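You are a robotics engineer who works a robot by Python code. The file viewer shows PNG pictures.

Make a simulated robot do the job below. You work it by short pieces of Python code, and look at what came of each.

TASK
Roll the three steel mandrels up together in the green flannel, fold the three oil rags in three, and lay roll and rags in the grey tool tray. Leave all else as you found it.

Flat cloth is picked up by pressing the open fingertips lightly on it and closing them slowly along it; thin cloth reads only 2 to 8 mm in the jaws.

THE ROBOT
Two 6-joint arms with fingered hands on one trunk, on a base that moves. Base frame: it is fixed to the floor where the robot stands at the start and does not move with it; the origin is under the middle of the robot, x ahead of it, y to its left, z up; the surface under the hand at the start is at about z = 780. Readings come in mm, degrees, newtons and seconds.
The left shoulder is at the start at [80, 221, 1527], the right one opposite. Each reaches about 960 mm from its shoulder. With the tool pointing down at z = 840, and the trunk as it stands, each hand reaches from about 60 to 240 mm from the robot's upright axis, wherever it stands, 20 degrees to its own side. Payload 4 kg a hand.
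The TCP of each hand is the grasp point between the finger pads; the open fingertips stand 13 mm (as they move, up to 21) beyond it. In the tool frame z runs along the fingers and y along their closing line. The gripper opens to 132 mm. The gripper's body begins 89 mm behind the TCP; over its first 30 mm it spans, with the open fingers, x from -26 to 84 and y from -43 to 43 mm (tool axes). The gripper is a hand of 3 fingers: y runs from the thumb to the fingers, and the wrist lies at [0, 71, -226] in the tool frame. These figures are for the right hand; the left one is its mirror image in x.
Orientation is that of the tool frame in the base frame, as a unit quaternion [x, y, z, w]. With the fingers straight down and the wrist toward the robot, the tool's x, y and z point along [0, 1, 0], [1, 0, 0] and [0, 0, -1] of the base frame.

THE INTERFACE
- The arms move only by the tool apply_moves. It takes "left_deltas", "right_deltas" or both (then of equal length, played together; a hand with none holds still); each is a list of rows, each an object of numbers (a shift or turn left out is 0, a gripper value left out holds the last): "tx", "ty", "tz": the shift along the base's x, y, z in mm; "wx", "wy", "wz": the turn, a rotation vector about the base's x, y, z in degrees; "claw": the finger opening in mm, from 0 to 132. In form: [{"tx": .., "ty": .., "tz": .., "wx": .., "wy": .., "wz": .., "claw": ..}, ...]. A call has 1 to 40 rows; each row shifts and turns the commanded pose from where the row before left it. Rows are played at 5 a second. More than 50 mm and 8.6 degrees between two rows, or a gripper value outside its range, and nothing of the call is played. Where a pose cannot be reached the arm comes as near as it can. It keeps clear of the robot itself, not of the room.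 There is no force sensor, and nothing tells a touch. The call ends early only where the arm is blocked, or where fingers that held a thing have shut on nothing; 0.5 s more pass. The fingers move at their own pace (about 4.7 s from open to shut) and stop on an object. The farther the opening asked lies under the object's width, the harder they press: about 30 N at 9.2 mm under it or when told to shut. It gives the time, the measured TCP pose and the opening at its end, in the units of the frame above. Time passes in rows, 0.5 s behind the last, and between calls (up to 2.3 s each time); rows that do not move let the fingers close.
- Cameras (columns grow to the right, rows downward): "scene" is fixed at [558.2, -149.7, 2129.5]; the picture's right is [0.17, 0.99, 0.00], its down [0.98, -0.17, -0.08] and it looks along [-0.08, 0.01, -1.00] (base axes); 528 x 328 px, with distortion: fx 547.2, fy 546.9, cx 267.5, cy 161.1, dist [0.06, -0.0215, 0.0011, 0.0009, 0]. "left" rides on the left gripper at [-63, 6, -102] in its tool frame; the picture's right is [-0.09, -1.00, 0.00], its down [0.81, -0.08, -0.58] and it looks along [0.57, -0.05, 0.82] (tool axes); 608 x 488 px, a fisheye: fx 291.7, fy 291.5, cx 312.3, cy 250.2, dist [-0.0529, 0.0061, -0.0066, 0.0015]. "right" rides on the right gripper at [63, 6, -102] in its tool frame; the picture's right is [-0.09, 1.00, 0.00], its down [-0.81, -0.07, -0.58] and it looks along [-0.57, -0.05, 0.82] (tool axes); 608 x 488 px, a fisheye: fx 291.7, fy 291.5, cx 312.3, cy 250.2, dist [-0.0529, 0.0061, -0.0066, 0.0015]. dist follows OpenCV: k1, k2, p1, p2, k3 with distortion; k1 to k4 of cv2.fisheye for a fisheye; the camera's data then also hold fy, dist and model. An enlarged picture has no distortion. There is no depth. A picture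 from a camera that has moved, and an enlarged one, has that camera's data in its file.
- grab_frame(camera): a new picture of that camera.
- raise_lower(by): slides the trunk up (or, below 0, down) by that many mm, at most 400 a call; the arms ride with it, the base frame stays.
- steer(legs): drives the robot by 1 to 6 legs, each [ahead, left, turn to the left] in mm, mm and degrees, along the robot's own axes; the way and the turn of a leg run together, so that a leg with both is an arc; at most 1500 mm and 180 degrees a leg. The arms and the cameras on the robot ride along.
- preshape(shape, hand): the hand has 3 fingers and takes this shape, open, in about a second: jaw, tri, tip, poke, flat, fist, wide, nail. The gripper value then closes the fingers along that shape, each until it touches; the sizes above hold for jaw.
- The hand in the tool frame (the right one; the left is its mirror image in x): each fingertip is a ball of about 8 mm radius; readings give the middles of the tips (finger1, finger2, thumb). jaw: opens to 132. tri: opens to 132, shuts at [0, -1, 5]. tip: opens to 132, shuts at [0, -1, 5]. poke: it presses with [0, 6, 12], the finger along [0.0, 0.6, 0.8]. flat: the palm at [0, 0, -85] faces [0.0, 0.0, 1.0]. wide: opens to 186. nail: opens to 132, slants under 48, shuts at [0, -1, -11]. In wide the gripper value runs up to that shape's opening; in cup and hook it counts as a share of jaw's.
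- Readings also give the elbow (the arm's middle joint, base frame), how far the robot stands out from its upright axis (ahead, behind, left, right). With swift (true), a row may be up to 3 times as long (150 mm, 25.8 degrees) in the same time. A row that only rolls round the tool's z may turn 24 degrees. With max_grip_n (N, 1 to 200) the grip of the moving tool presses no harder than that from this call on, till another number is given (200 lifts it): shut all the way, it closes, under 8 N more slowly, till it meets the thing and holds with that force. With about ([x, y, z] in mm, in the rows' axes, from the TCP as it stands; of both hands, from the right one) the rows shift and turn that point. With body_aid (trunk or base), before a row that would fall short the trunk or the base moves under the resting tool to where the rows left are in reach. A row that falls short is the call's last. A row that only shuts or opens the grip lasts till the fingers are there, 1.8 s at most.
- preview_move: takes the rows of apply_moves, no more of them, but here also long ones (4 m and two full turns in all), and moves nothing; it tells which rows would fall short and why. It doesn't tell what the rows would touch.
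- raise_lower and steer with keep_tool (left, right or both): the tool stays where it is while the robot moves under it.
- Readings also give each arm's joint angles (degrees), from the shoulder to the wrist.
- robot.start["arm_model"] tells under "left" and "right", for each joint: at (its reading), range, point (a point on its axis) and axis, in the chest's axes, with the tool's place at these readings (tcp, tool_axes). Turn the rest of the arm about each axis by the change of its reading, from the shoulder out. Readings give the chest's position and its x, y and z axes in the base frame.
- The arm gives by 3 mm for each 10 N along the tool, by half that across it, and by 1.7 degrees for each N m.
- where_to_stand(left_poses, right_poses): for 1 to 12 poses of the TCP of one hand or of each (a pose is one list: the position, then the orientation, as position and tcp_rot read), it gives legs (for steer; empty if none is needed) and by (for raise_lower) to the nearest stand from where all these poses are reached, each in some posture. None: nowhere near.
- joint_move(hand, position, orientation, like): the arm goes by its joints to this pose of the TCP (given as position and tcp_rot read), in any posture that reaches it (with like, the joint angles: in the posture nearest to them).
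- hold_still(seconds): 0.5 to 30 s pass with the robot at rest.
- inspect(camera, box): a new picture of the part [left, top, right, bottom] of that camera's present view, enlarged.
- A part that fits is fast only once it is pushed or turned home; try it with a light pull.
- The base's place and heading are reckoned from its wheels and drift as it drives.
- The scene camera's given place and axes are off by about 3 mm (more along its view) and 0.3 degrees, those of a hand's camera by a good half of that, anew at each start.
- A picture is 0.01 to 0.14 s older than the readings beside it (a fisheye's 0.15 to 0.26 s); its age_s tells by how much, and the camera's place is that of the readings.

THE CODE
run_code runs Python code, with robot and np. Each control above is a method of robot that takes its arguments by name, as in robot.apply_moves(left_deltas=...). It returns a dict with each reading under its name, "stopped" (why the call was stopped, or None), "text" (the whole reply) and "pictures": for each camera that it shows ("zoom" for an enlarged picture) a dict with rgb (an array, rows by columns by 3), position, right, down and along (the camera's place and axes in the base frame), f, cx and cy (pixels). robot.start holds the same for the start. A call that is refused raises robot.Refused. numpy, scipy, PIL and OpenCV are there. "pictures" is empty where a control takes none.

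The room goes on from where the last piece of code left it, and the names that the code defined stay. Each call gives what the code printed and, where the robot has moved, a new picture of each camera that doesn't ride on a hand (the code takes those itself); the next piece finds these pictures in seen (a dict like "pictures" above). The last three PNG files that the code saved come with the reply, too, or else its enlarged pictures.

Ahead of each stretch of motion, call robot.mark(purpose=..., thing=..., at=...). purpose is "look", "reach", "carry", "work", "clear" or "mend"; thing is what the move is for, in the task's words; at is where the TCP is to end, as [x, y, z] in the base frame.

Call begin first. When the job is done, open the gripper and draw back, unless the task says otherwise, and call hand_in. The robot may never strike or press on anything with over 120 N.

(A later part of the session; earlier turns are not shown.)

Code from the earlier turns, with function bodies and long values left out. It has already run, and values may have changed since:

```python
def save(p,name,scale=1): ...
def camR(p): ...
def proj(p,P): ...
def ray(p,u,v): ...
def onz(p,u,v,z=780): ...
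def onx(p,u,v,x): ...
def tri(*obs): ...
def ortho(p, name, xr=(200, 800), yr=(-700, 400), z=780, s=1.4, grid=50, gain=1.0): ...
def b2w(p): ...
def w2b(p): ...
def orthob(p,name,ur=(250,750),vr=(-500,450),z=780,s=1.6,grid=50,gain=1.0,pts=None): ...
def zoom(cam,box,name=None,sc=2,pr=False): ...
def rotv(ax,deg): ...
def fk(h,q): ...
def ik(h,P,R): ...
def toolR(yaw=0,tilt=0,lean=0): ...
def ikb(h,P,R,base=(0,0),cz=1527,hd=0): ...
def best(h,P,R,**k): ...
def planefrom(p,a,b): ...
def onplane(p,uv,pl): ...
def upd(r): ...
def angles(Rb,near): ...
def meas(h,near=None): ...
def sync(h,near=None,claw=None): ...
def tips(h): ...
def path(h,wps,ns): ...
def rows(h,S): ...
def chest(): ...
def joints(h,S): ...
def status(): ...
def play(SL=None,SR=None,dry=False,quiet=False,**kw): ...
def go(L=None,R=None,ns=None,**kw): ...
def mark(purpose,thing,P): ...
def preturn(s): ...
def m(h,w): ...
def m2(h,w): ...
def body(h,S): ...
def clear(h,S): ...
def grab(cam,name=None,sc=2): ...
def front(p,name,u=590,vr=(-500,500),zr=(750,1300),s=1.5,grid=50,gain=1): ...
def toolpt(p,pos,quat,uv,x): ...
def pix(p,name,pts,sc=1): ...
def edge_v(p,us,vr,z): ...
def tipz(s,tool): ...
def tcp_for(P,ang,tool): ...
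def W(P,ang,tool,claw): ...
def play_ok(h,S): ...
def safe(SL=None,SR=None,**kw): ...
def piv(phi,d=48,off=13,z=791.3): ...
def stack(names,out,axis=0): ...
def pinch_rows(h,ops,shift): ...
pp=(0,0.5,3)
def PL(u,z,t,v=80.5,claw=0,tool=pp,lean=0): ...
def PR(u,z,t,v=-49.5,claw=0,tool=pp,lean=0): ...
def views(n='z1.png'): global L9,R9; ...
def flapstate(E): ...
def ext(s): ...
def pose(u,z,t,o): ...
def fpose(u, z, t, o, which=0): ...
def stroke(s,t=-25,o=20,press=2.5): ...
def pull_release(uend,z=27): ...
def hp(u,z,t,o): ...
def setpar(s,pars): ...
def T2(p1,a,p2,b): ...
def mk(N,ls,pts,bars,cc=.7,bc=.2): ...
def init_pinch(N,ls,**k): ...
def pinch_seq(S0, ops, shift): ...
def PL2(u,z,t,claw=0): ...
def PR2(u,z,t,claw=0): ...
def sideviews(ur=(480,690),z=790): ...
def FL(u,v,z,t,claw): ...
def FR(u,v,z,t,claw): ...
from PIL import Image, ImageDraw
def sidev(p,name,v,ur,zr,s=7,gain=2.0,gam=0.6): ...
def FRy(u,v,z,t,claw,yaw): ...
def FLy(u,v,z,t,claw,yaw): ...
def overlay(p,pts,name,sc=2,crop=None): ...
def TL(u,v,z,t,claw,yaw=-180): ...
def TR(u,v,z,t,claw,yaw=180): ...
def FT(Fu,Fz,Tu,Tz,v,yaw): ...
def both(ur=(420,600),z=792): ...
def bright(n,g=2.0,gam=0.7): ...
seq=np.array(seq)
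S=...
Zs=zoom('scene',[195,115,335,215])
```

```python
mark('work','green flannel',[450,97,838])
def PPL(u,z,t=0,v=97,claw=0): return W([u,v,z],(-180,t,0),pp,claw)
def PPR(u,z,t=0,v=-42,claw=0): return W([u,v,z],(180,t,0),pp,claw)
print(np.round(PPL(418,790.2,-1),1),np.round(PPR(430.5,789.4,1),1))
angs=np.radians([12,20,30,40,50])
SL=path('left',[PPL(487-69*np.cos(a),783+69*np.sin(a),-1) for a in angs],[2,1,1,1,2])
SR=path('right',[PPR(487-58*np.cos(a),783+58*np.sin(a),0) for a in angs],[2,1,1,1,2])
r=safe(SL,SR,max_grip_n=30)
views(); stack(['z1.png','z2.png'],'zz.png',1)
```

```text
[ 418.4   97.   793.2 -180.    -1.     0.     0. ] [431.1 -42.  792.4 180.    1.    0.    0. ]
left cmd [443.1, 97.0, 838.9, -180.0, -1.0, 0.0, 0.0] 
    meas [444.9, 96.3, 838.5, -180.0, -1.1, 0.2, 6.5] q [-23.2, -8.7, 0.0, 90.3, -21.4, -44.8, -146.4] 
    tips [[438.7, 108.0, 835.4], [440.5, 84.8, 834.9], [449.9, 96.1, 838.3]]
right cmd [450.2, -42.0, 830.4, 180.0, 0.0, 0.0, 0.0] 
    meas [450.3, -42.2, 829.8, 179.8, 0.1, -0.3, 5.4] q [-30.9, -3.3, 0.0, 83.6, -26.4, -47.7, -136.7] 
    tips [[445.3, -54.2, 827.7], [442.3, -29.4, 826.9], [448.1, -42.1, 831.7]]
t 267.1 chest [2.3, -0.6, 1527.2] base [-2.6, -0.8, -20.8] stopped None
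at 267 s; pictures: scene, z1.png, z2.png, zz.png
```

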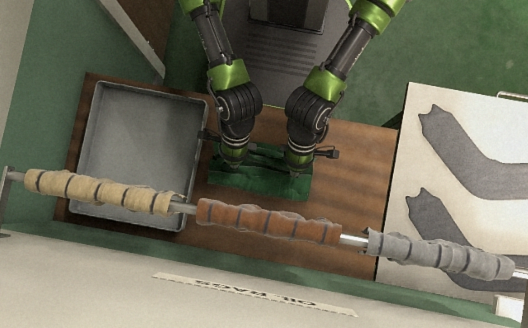

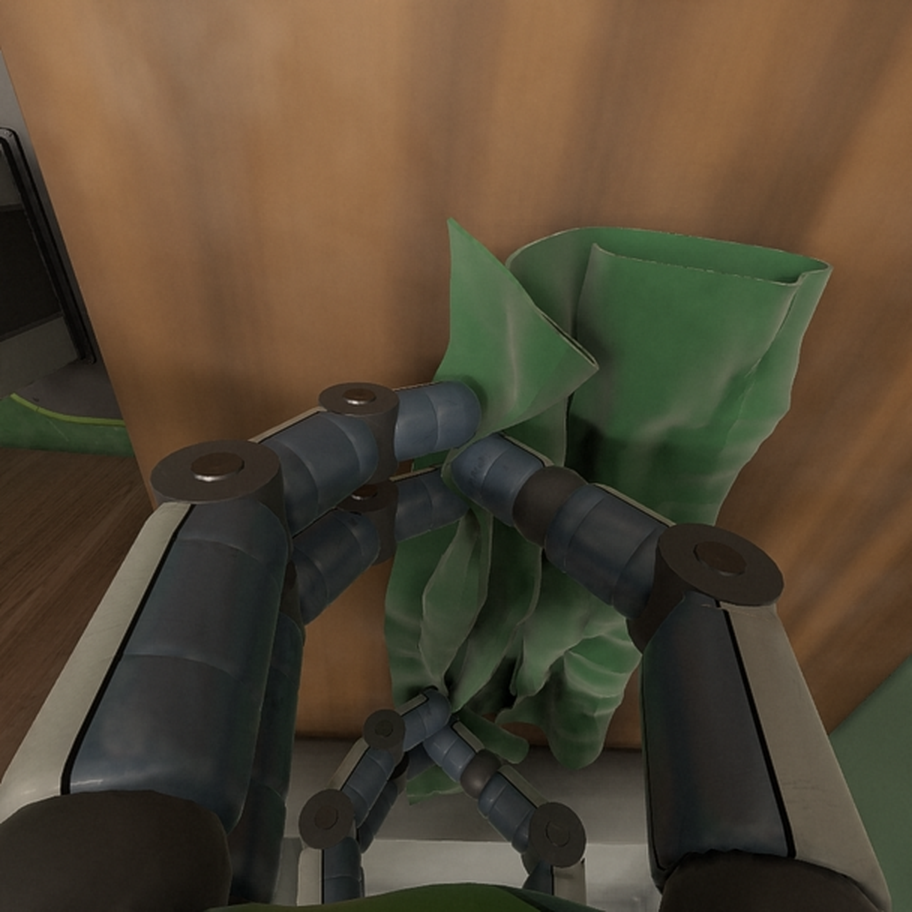

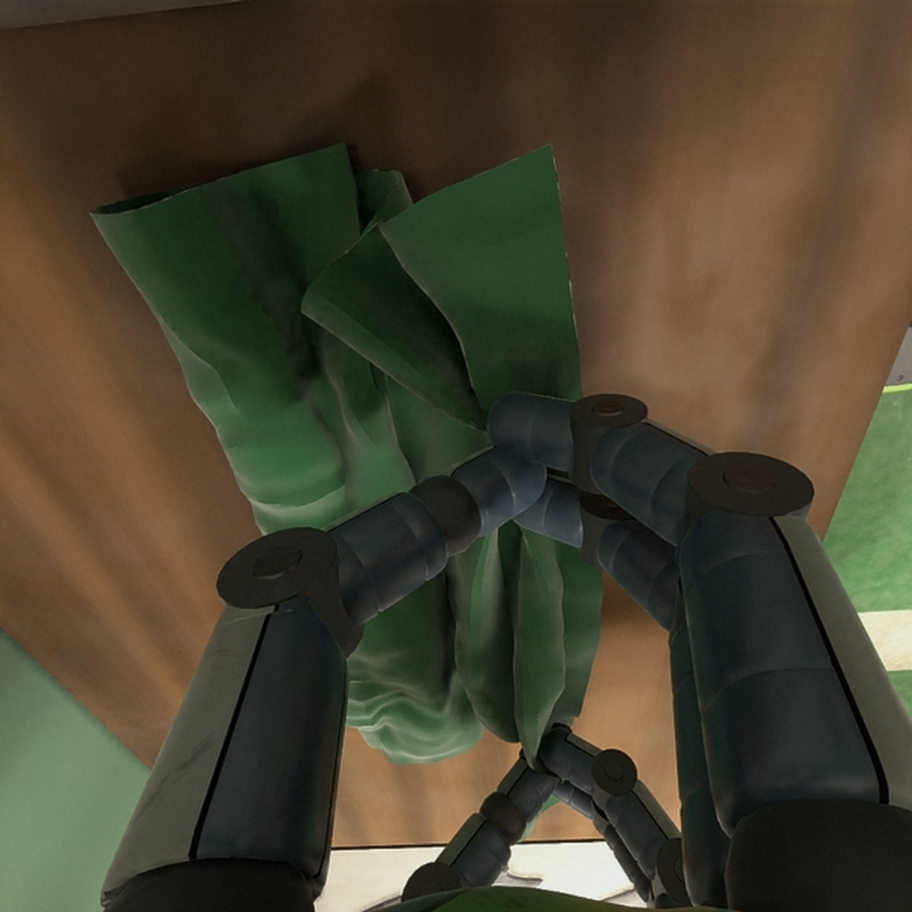

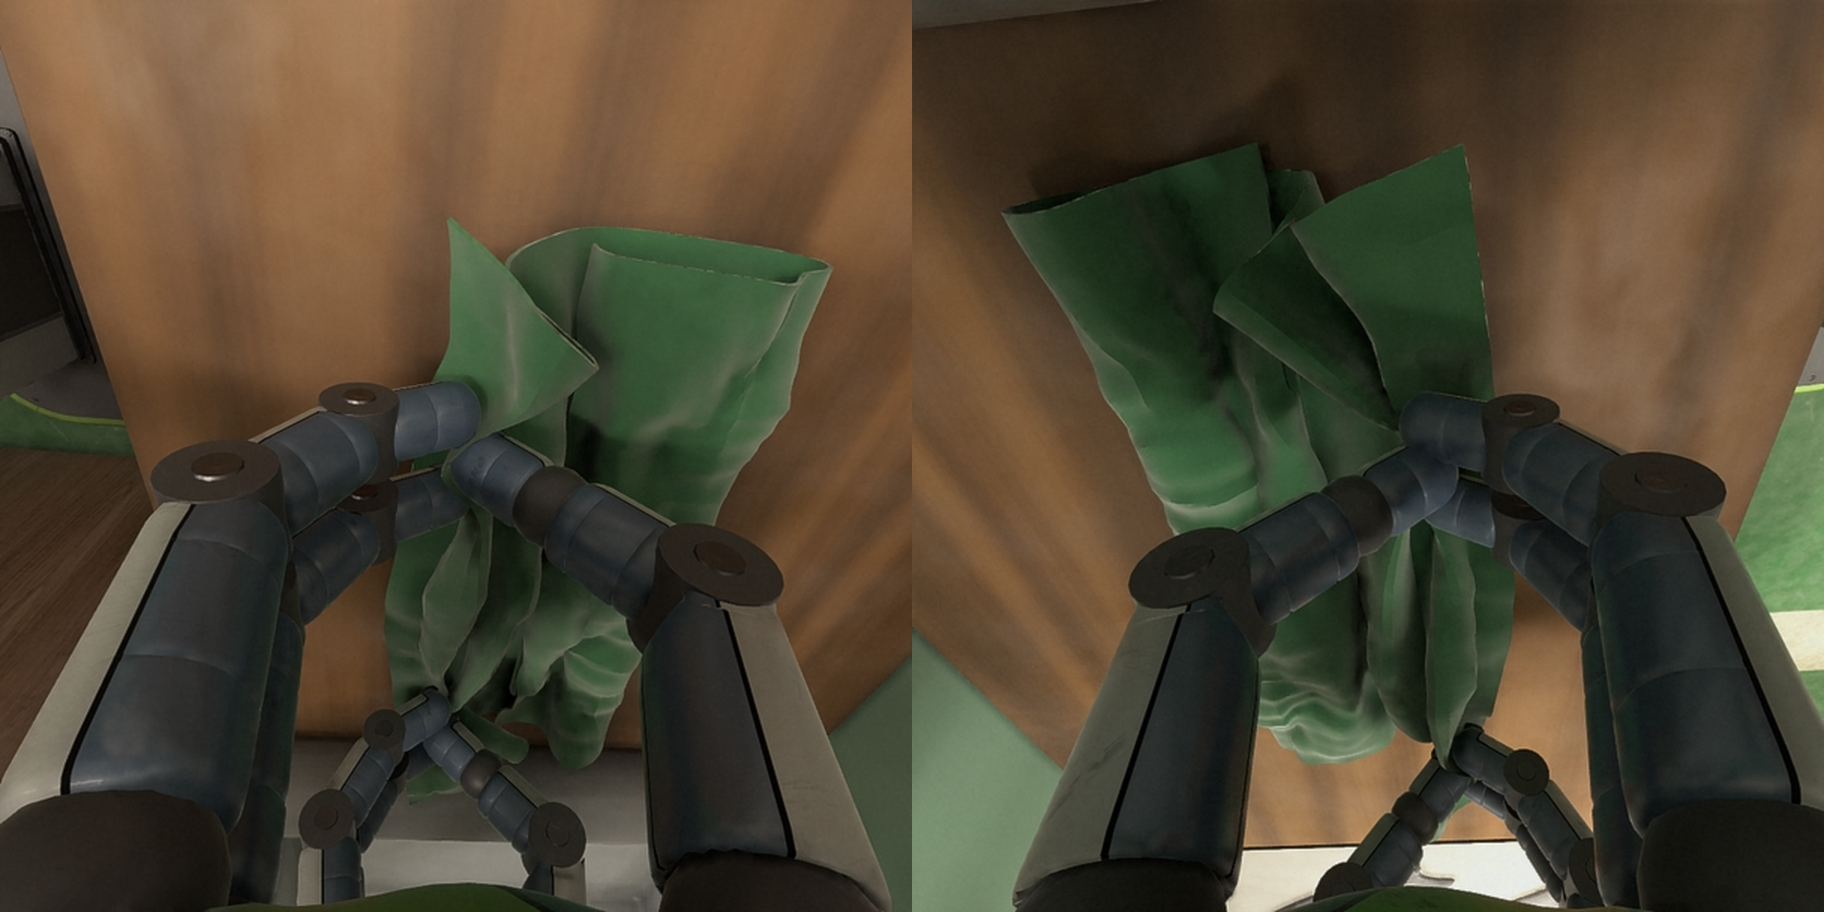

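```python
mark('work','green flannel',[516,97,880])
SL=path('left',[PPL(462,847,-1),PPL(487,855,-1),PPL(503,866,-1),PPL(516,877,-1)],[2,2,3,3])
SR=path('right',[PPR(465,837,0),PPR(487,844,0),PPR(503,855,0),PPR(516,866,0)],[2,2,3,3])
r=safe(SL,SR)
pl,pr=sideviews(ur=(440,620),z=788)
views(); stack(['z1.png','z2.png'],'zz.png',1)
Zs=zoom('scene',[195,115,335,215]); orthob(Zs,'s.png',ur=(420,600),vr=(-140,180),z=790,s=3.6,grid=20,gain=1.6)
Image.open('o.png').save('o.png'); Image.open('zz.png').save('zz.png')
```

```text
left cmd [516.4, 97.0, 880.0, -180.0, -1.0, 0.0, 0.0] 
    meas [518.4, 96.7, 879.1, -180.0, -1.0, 0.3, 6.5] q [-18.8, 0.4, 0.0, 87.9, -16.0, -49.7, -154.9] 
    tips [[512.2, 108.3, 876.0], [514.0, 85.1, 875.5], [523.4, 96.5, 878.9]]
right cmd [516.5, -42.0, 869.0, 180.0, 0.0, 0.0, 0.0] 
    meas [516.6, -42.1, 867.8, 179.8, 0.1, -0.2, 5.4] q [-26.1, 4.5, 0.0, 81.5, -21.3, -50.9, -145.4] 
    tips [[511.5, -54.2, 865.8], [508.5, -29.3, 864.9], [514.4, -42.0, 869.7]]
t 269.5 chest [3.0, -0.8, 1527.2] base [-2.6, -0.8, -20.8] stopped None
at 270 s; pictures: scene, s.png, o.png, zz.png
```

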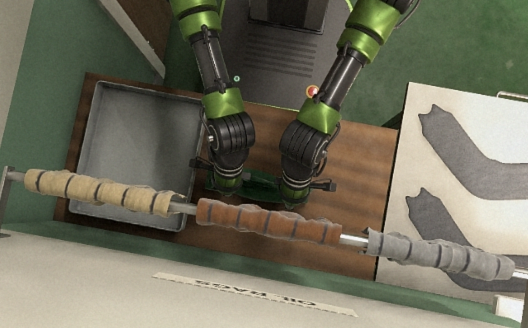

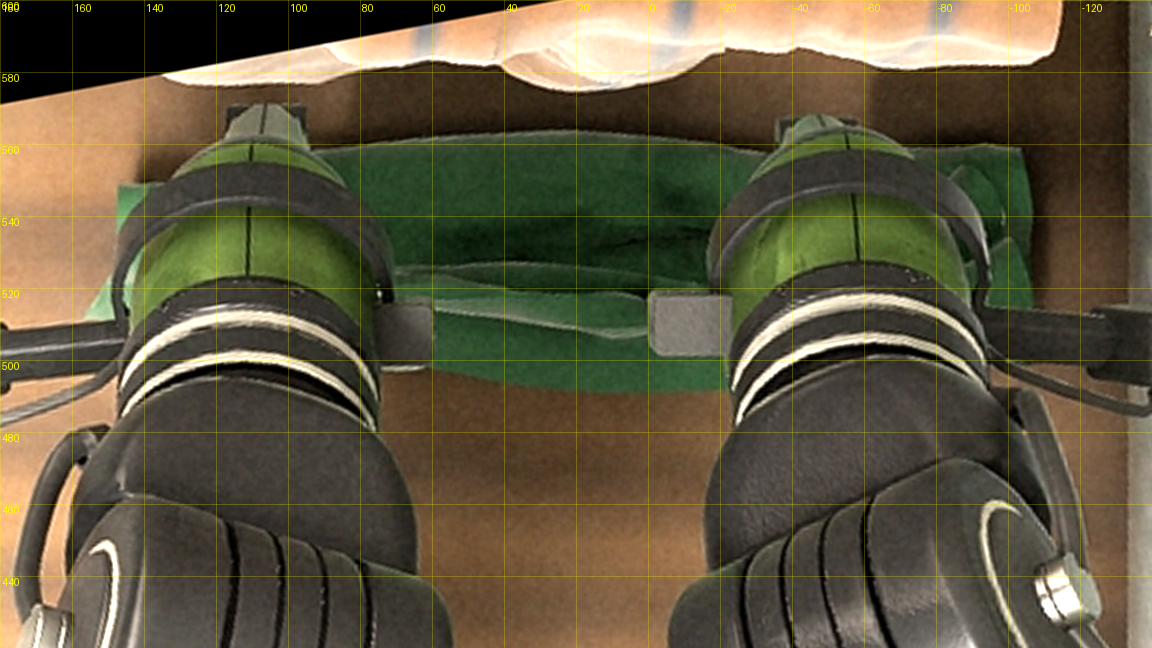

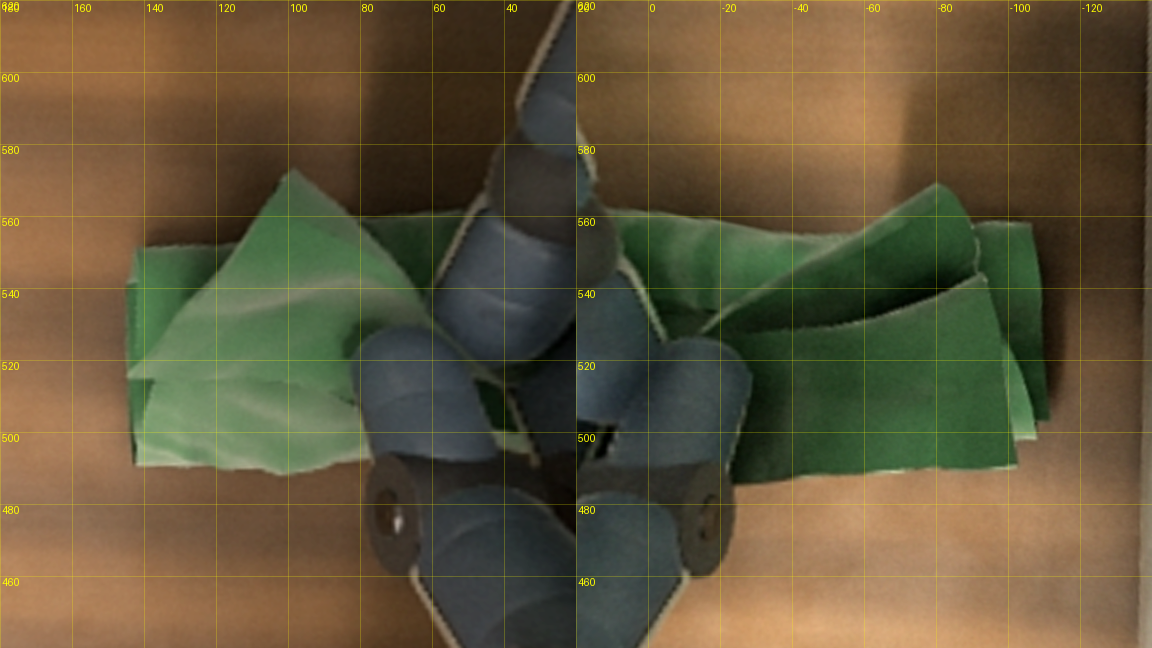

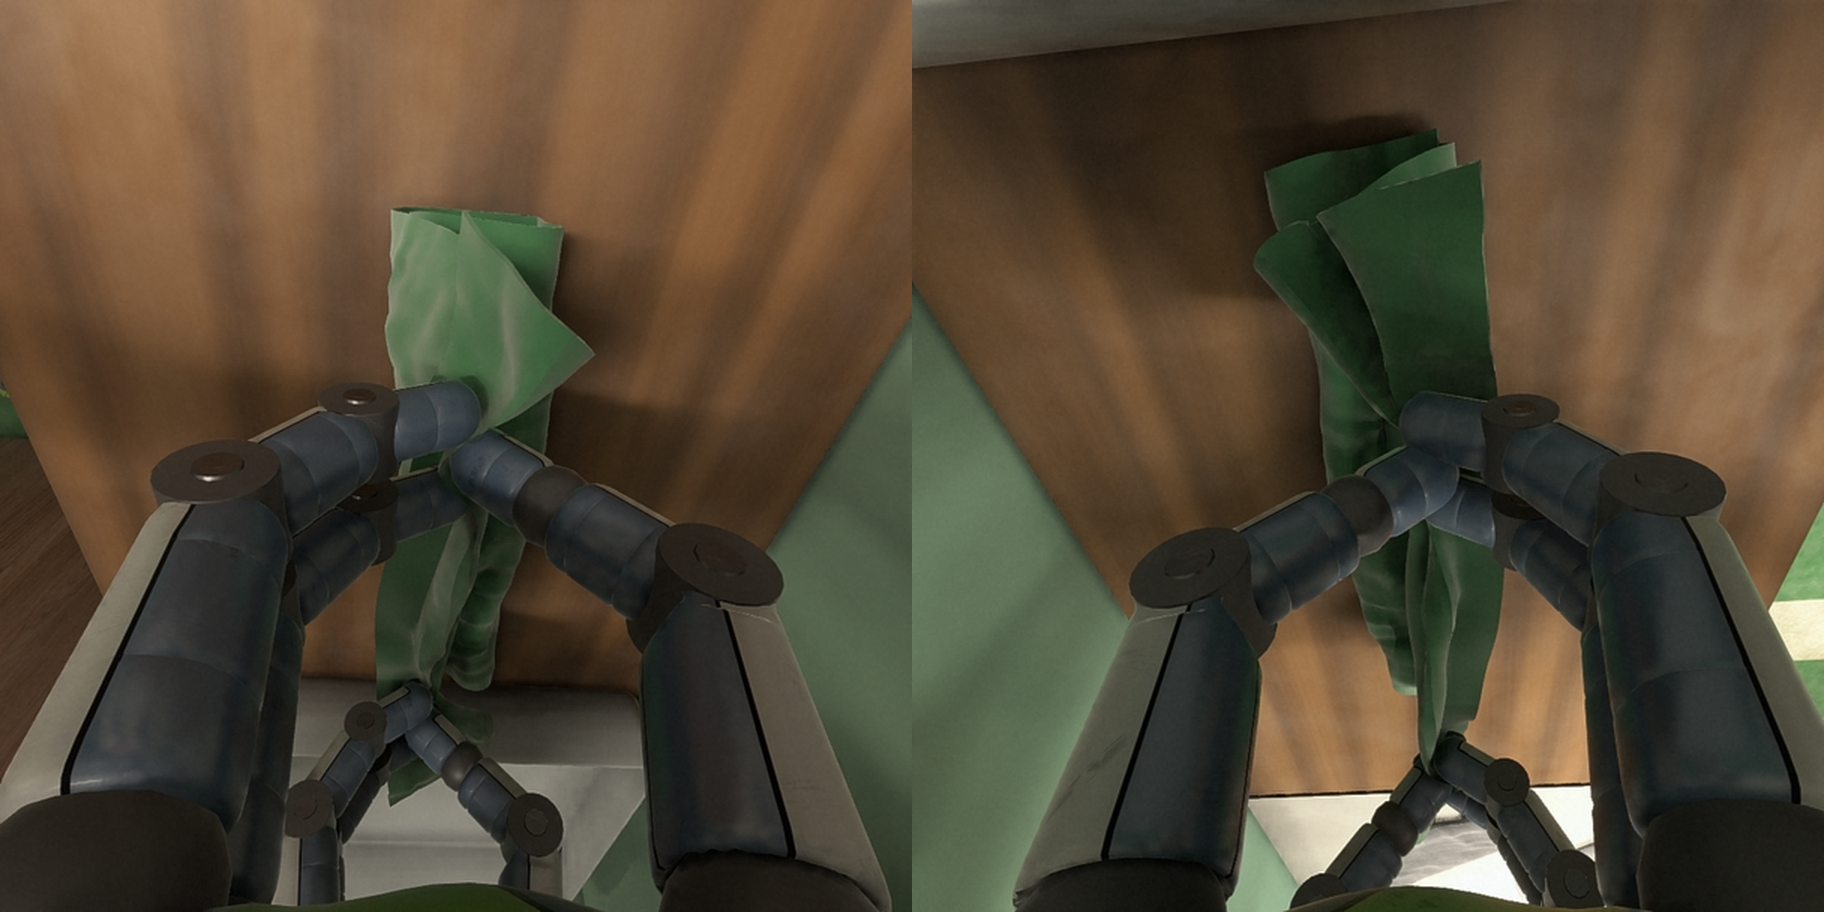

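```python
Za=zoom('left',[260,250,360,350],'z1.png',1.5); Zb=zoom('right',[250,250,350,350],'z2.png',1.5)
bright('z1.png',1.8); bright('z2.png',2.2)
stack(['z1.png','z2.png'],'zz.png',1)
Zc=zoom('left',[270,125,380,235],'z1.png',1.5); Zd=zoom('right',[245,95,365,215],'z2.png',1.5)
bright('z1.png',1.3); bright('z2.png',2.0)
stack(['z1.png','z2.png'],'zy.png',1)
Zs=zoom('scene',[225,160,305,210]); orthob(Zs,'s.png',ur=(470,590),vr=(-40,100),z=792,s=7,grid=10,gain=2.6)
Image.open('zy.png').save('zy.png'); Image.open('zz.png').save('zz.png')
```

```text
at 270 s; pictures: s.png, zy.png, zz.png
```

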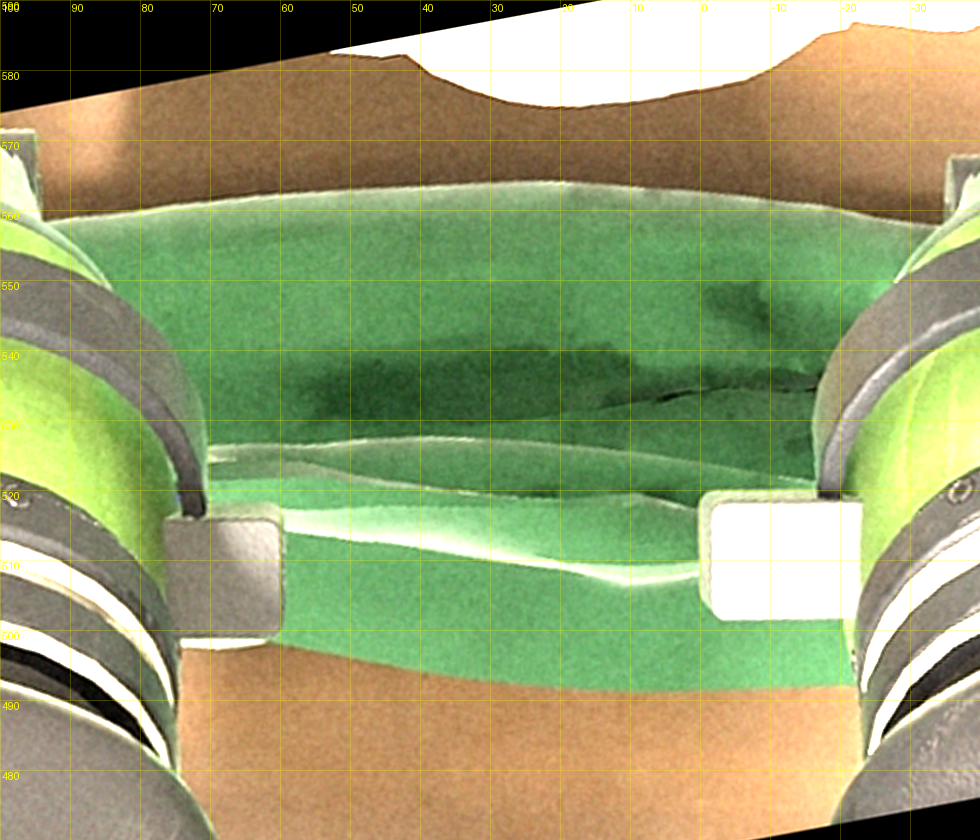

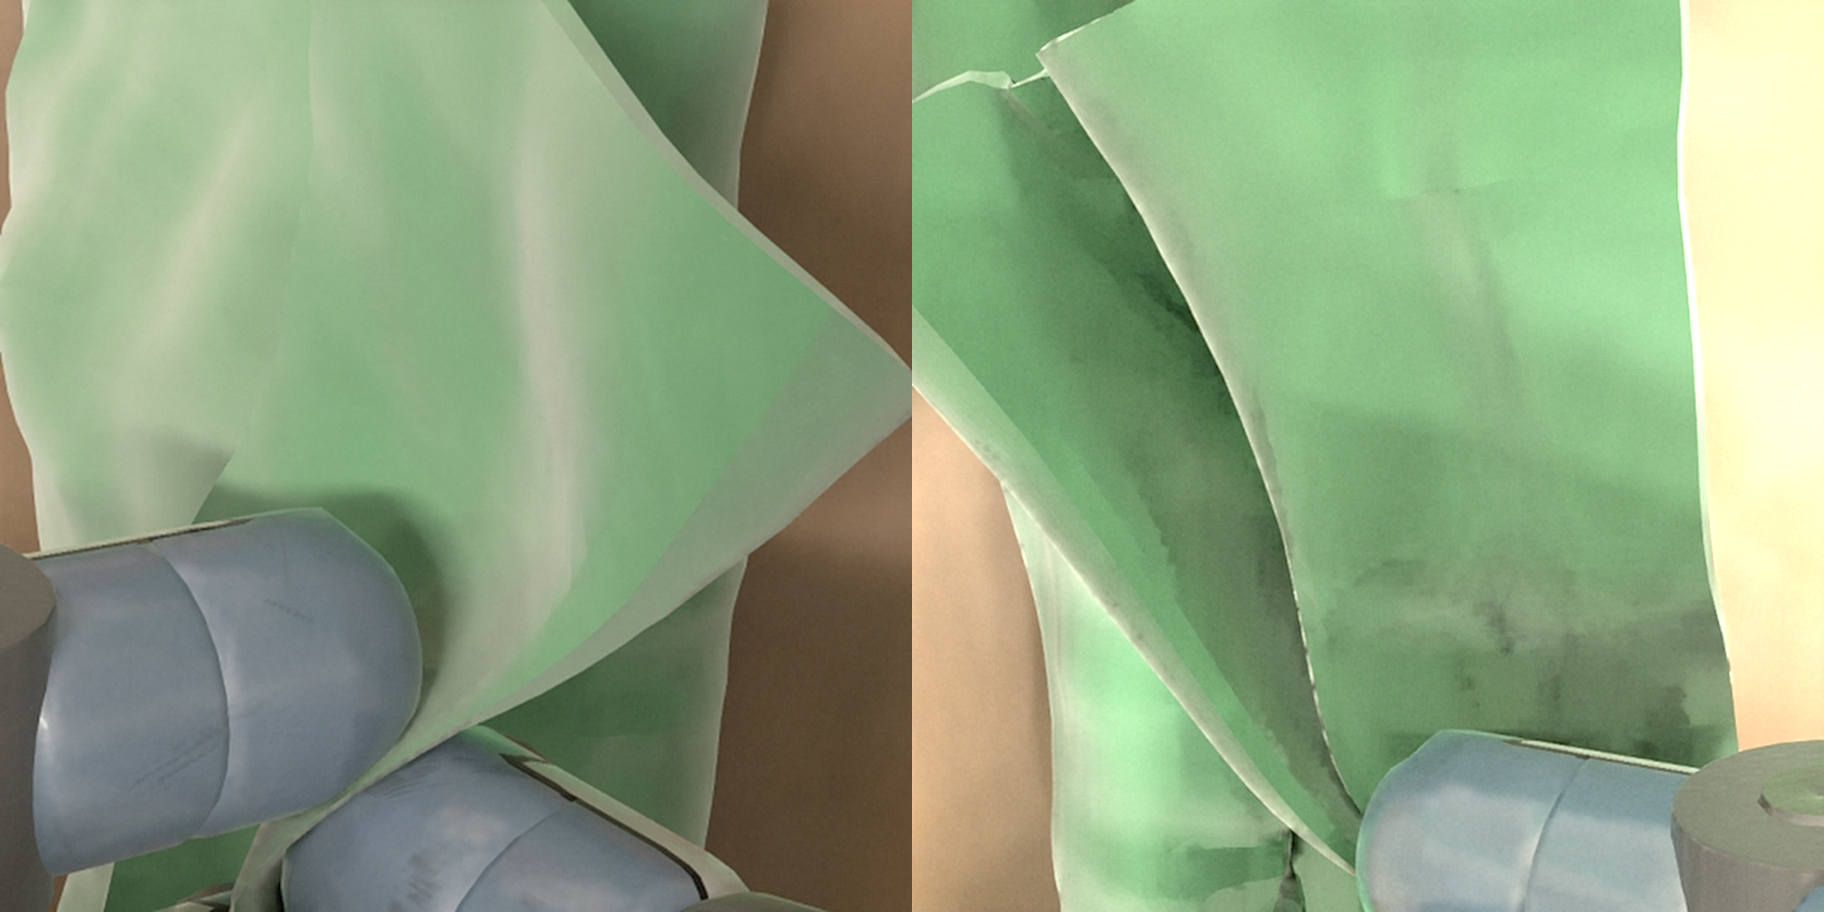

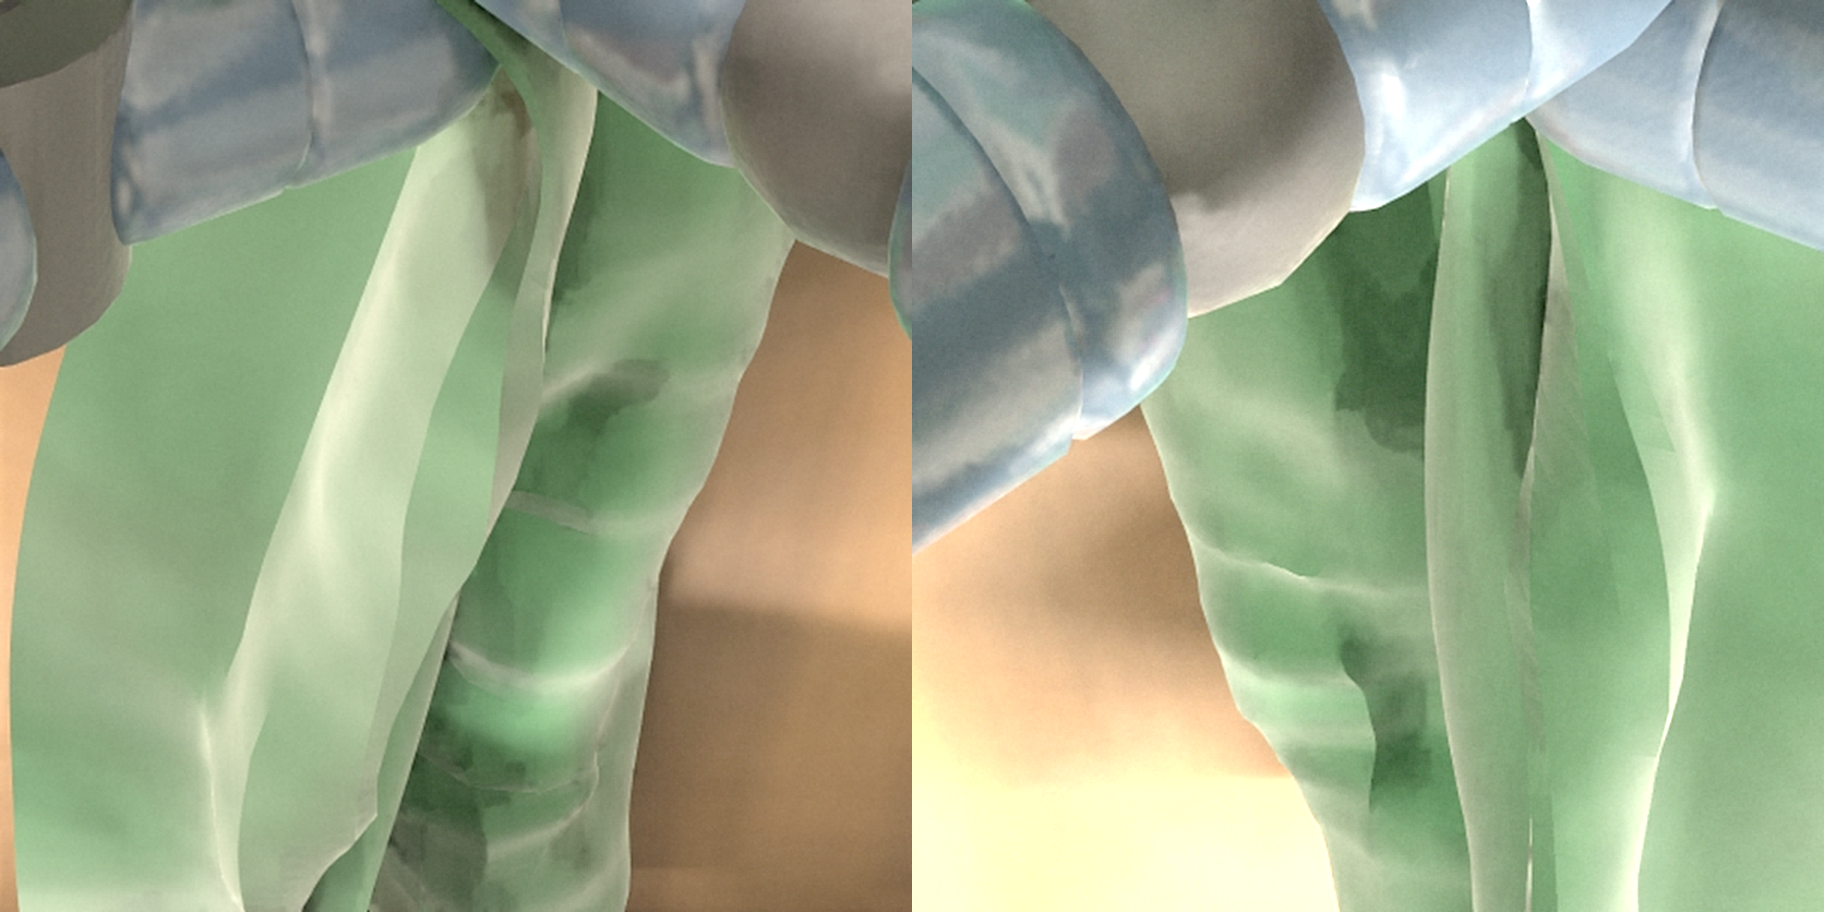

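```python
mark('work','green flannel',[603,97,797])
def arc(R0,dv):
    pts=[(531,783+R0+32+1,-2),(546,783+R0+33,-4)]
    return pts
wl=[PPL(531,884,-2),PPL(546,886,-4),PPL(570,870,-7),PPL(591,849,-8),PPL(603,823,-7),PPL(605,804,-5),PPL(603,795,-4)]
wr=[PPR(530,874,-1),PPR(544,876,-3),PPR(564,861,-6),PPR(583,842,-7),PPR(593,819,-6),PPR(595,802,-4),PPR(593,794,-3)]
ns=[2,2,2,2,2,2,2]
SL=path('left',wl,ns); SR=path('right',wr,ns)
clear('left',SL); clear('right',SR)
r=safe(SL,SR)
pl,pr=sideviews(ur=(480,660),z=792)
views(); stack(['z1.png','z2.png'],'zz.png',1)
Image.open('o.png').save('o.png'); Image.open('zz.png').save('zz.png')
```

```text
left elbow min [ 123.  180. 1153.] max [ 226.  207. 1182.] | wrist min [ 446.   97. 1018.] max [ 517.   97. 1110.]
right elbow min [ 145. -190. 1157.] max [ 235. -157. 1190.] | wrist min [ 450.  -43. 1019.] max [ 511.  -43. 1102.]
left cmd [603.3, 97.0, 798.0, -180.0, -4.0, 0.0, 0.0] 
    meas [605.1, 96.5, 797.3, -180.1, -4.3, 0.0, 6.5] q [-15.9, 17.6, 0.0, 50.5, -25.0, -27.0, -145.9] 
    tips [[599.1, 108.2, 793.9], [600.9, 85.0, 793.4], [610.1, 96.3, 797.4]]
right cmd [593.3, -42.0, 797.0, 180.0, -3.0, 0.0, 0.0] 
    meas [593.9, -41.7, 796.6, 179.9, -3.2, -0.0, 5.4] q [-22.8, 20.1, 0.0, 46.8, -32.4, -29.9, -134.2] 
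    tips [[589.0, -53.8, 794.3], [586.0, -29.0, 793.2], [591.6, -41.6, 798.4]]
t 272.8 chest [3.5, -1.0, 1527.2] base [-2.6, -0.8, -20.8] stopped None
at 273 s; pictures: scene, z2.png, o.png, zz.png
```

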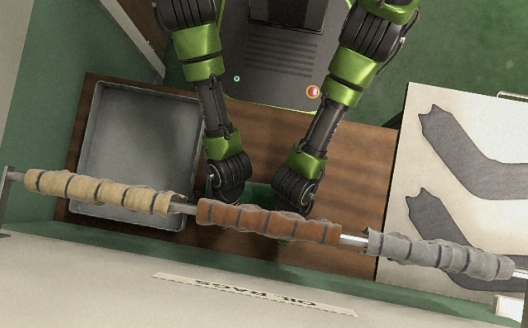

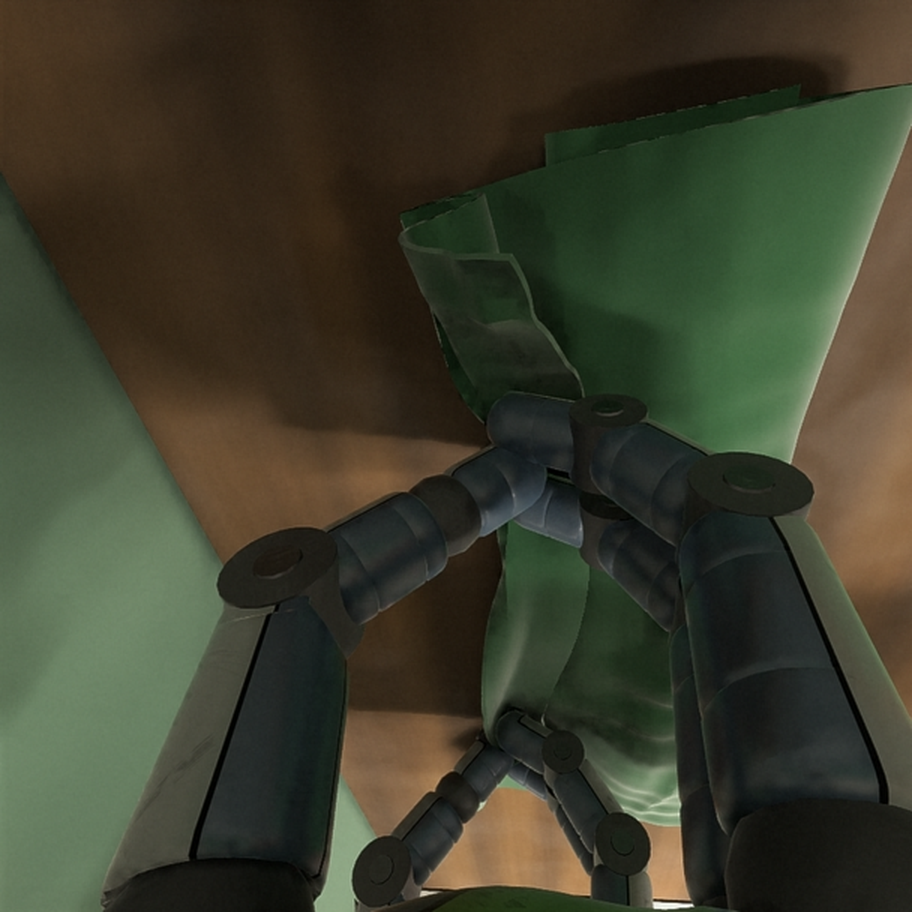

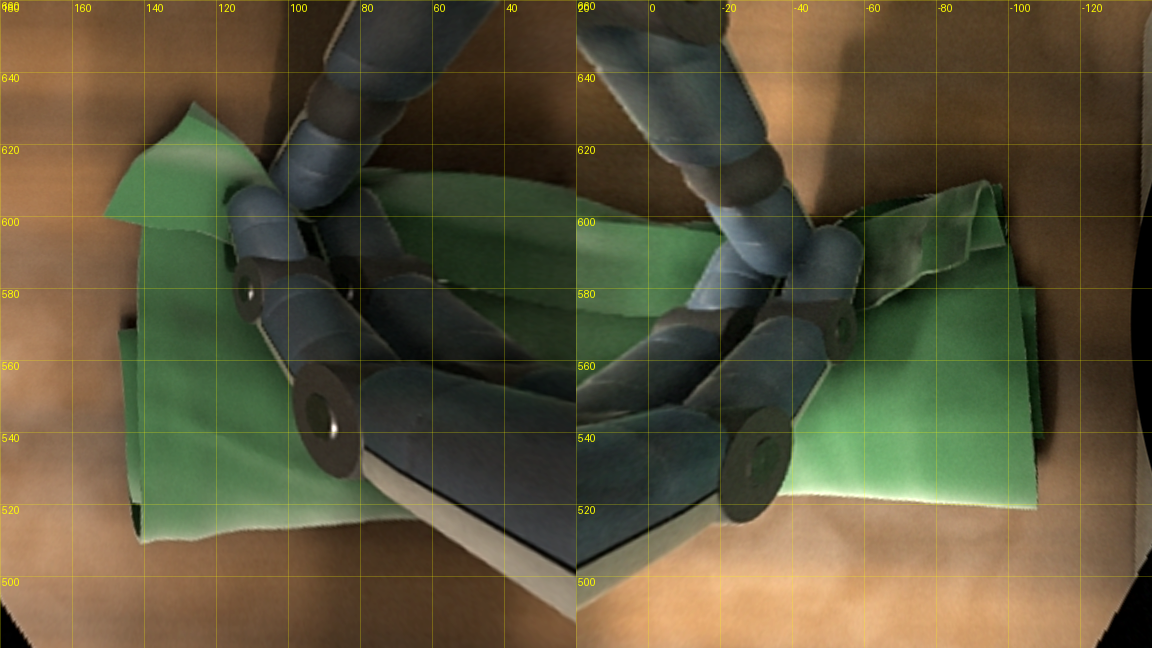

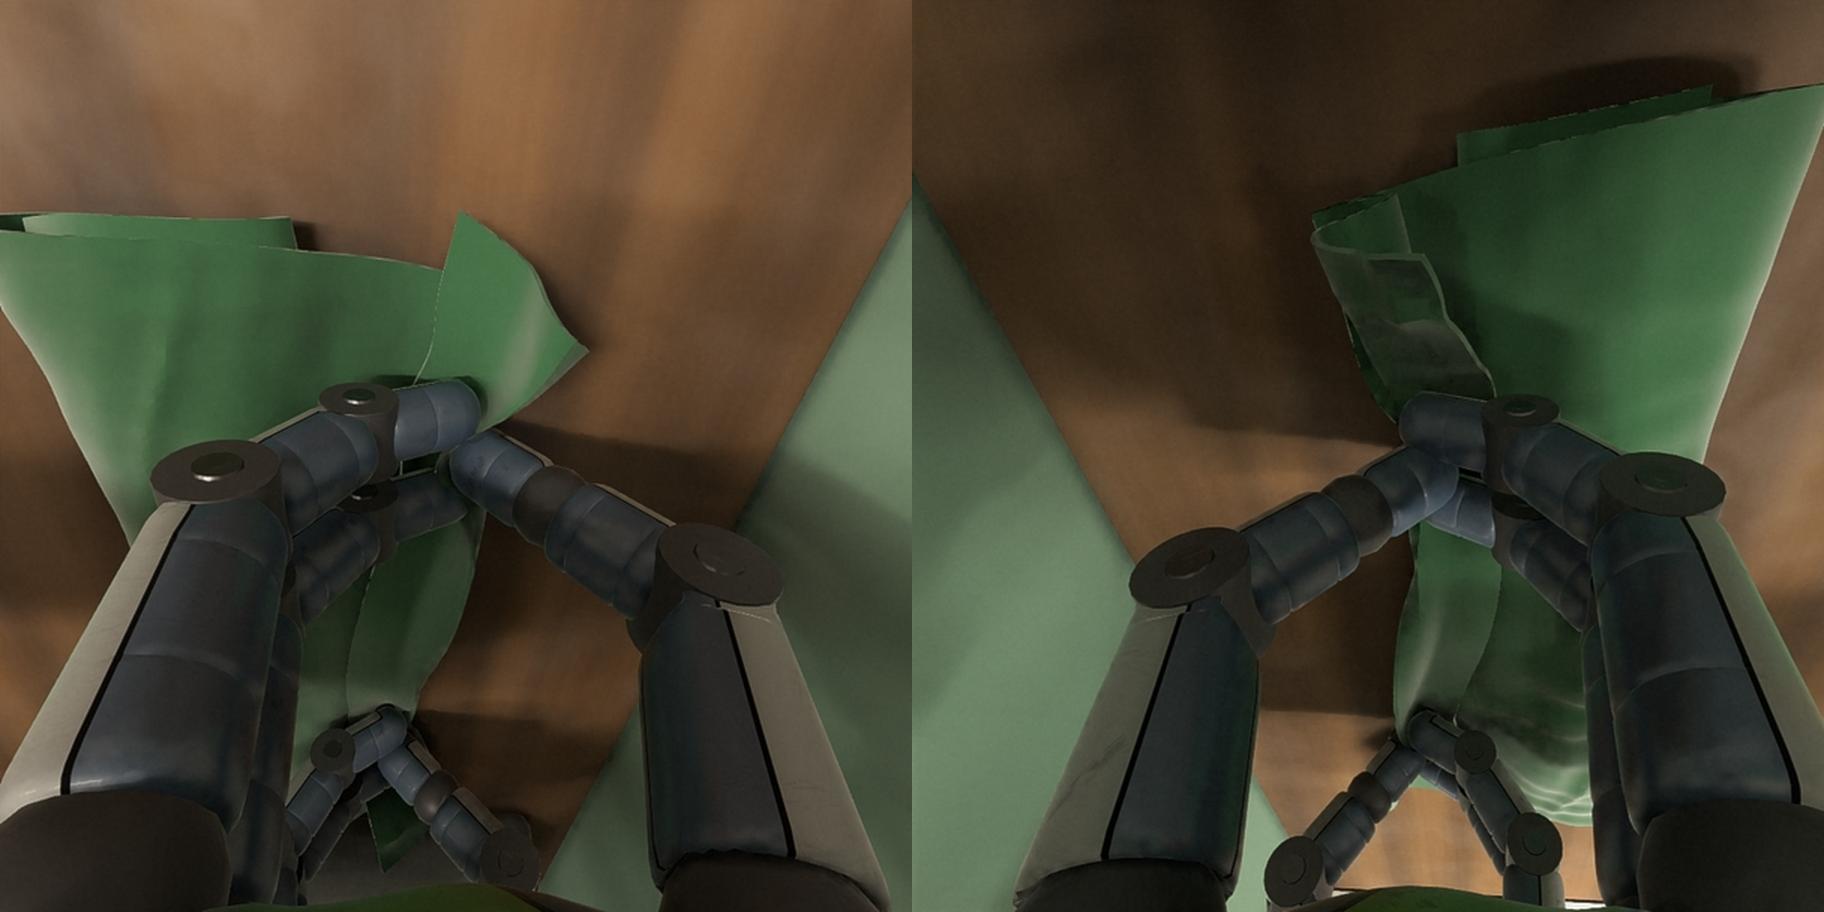

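```python
Za=zoom('left',[90,90,330,270],'z1.png',1.5); Zb=zoom('right',[270,50,540,250],'z2.png',1.5)
bright('z1.png',1.4); bright('z2.png',1.9)
stack(['z1.png','z2.png'],'zz.png',1)
Zc=zoom('left',[130,300,330,450],'z1.png',1.5); Zd=zoom('right',[280,270,480,420],'z2.png',1.5)
bright('z1.png',1.8); bright('z2.png',1.9)
stack(['z1.png','z2.png'],'zy.png',1)
Zs=zoom('scene',[195,140,335,240]); orthob(Zs,'s.png',ur=(460,620),vr=(-140,180),z=792,s=3.6,grid=20,gain=1.6)
Image.open('zy.png').save('zy.png'); Image.open('zz.png').save('zz.png')
```

```text
at 273 s; pictures: s.png, zy.png, zz.png
```

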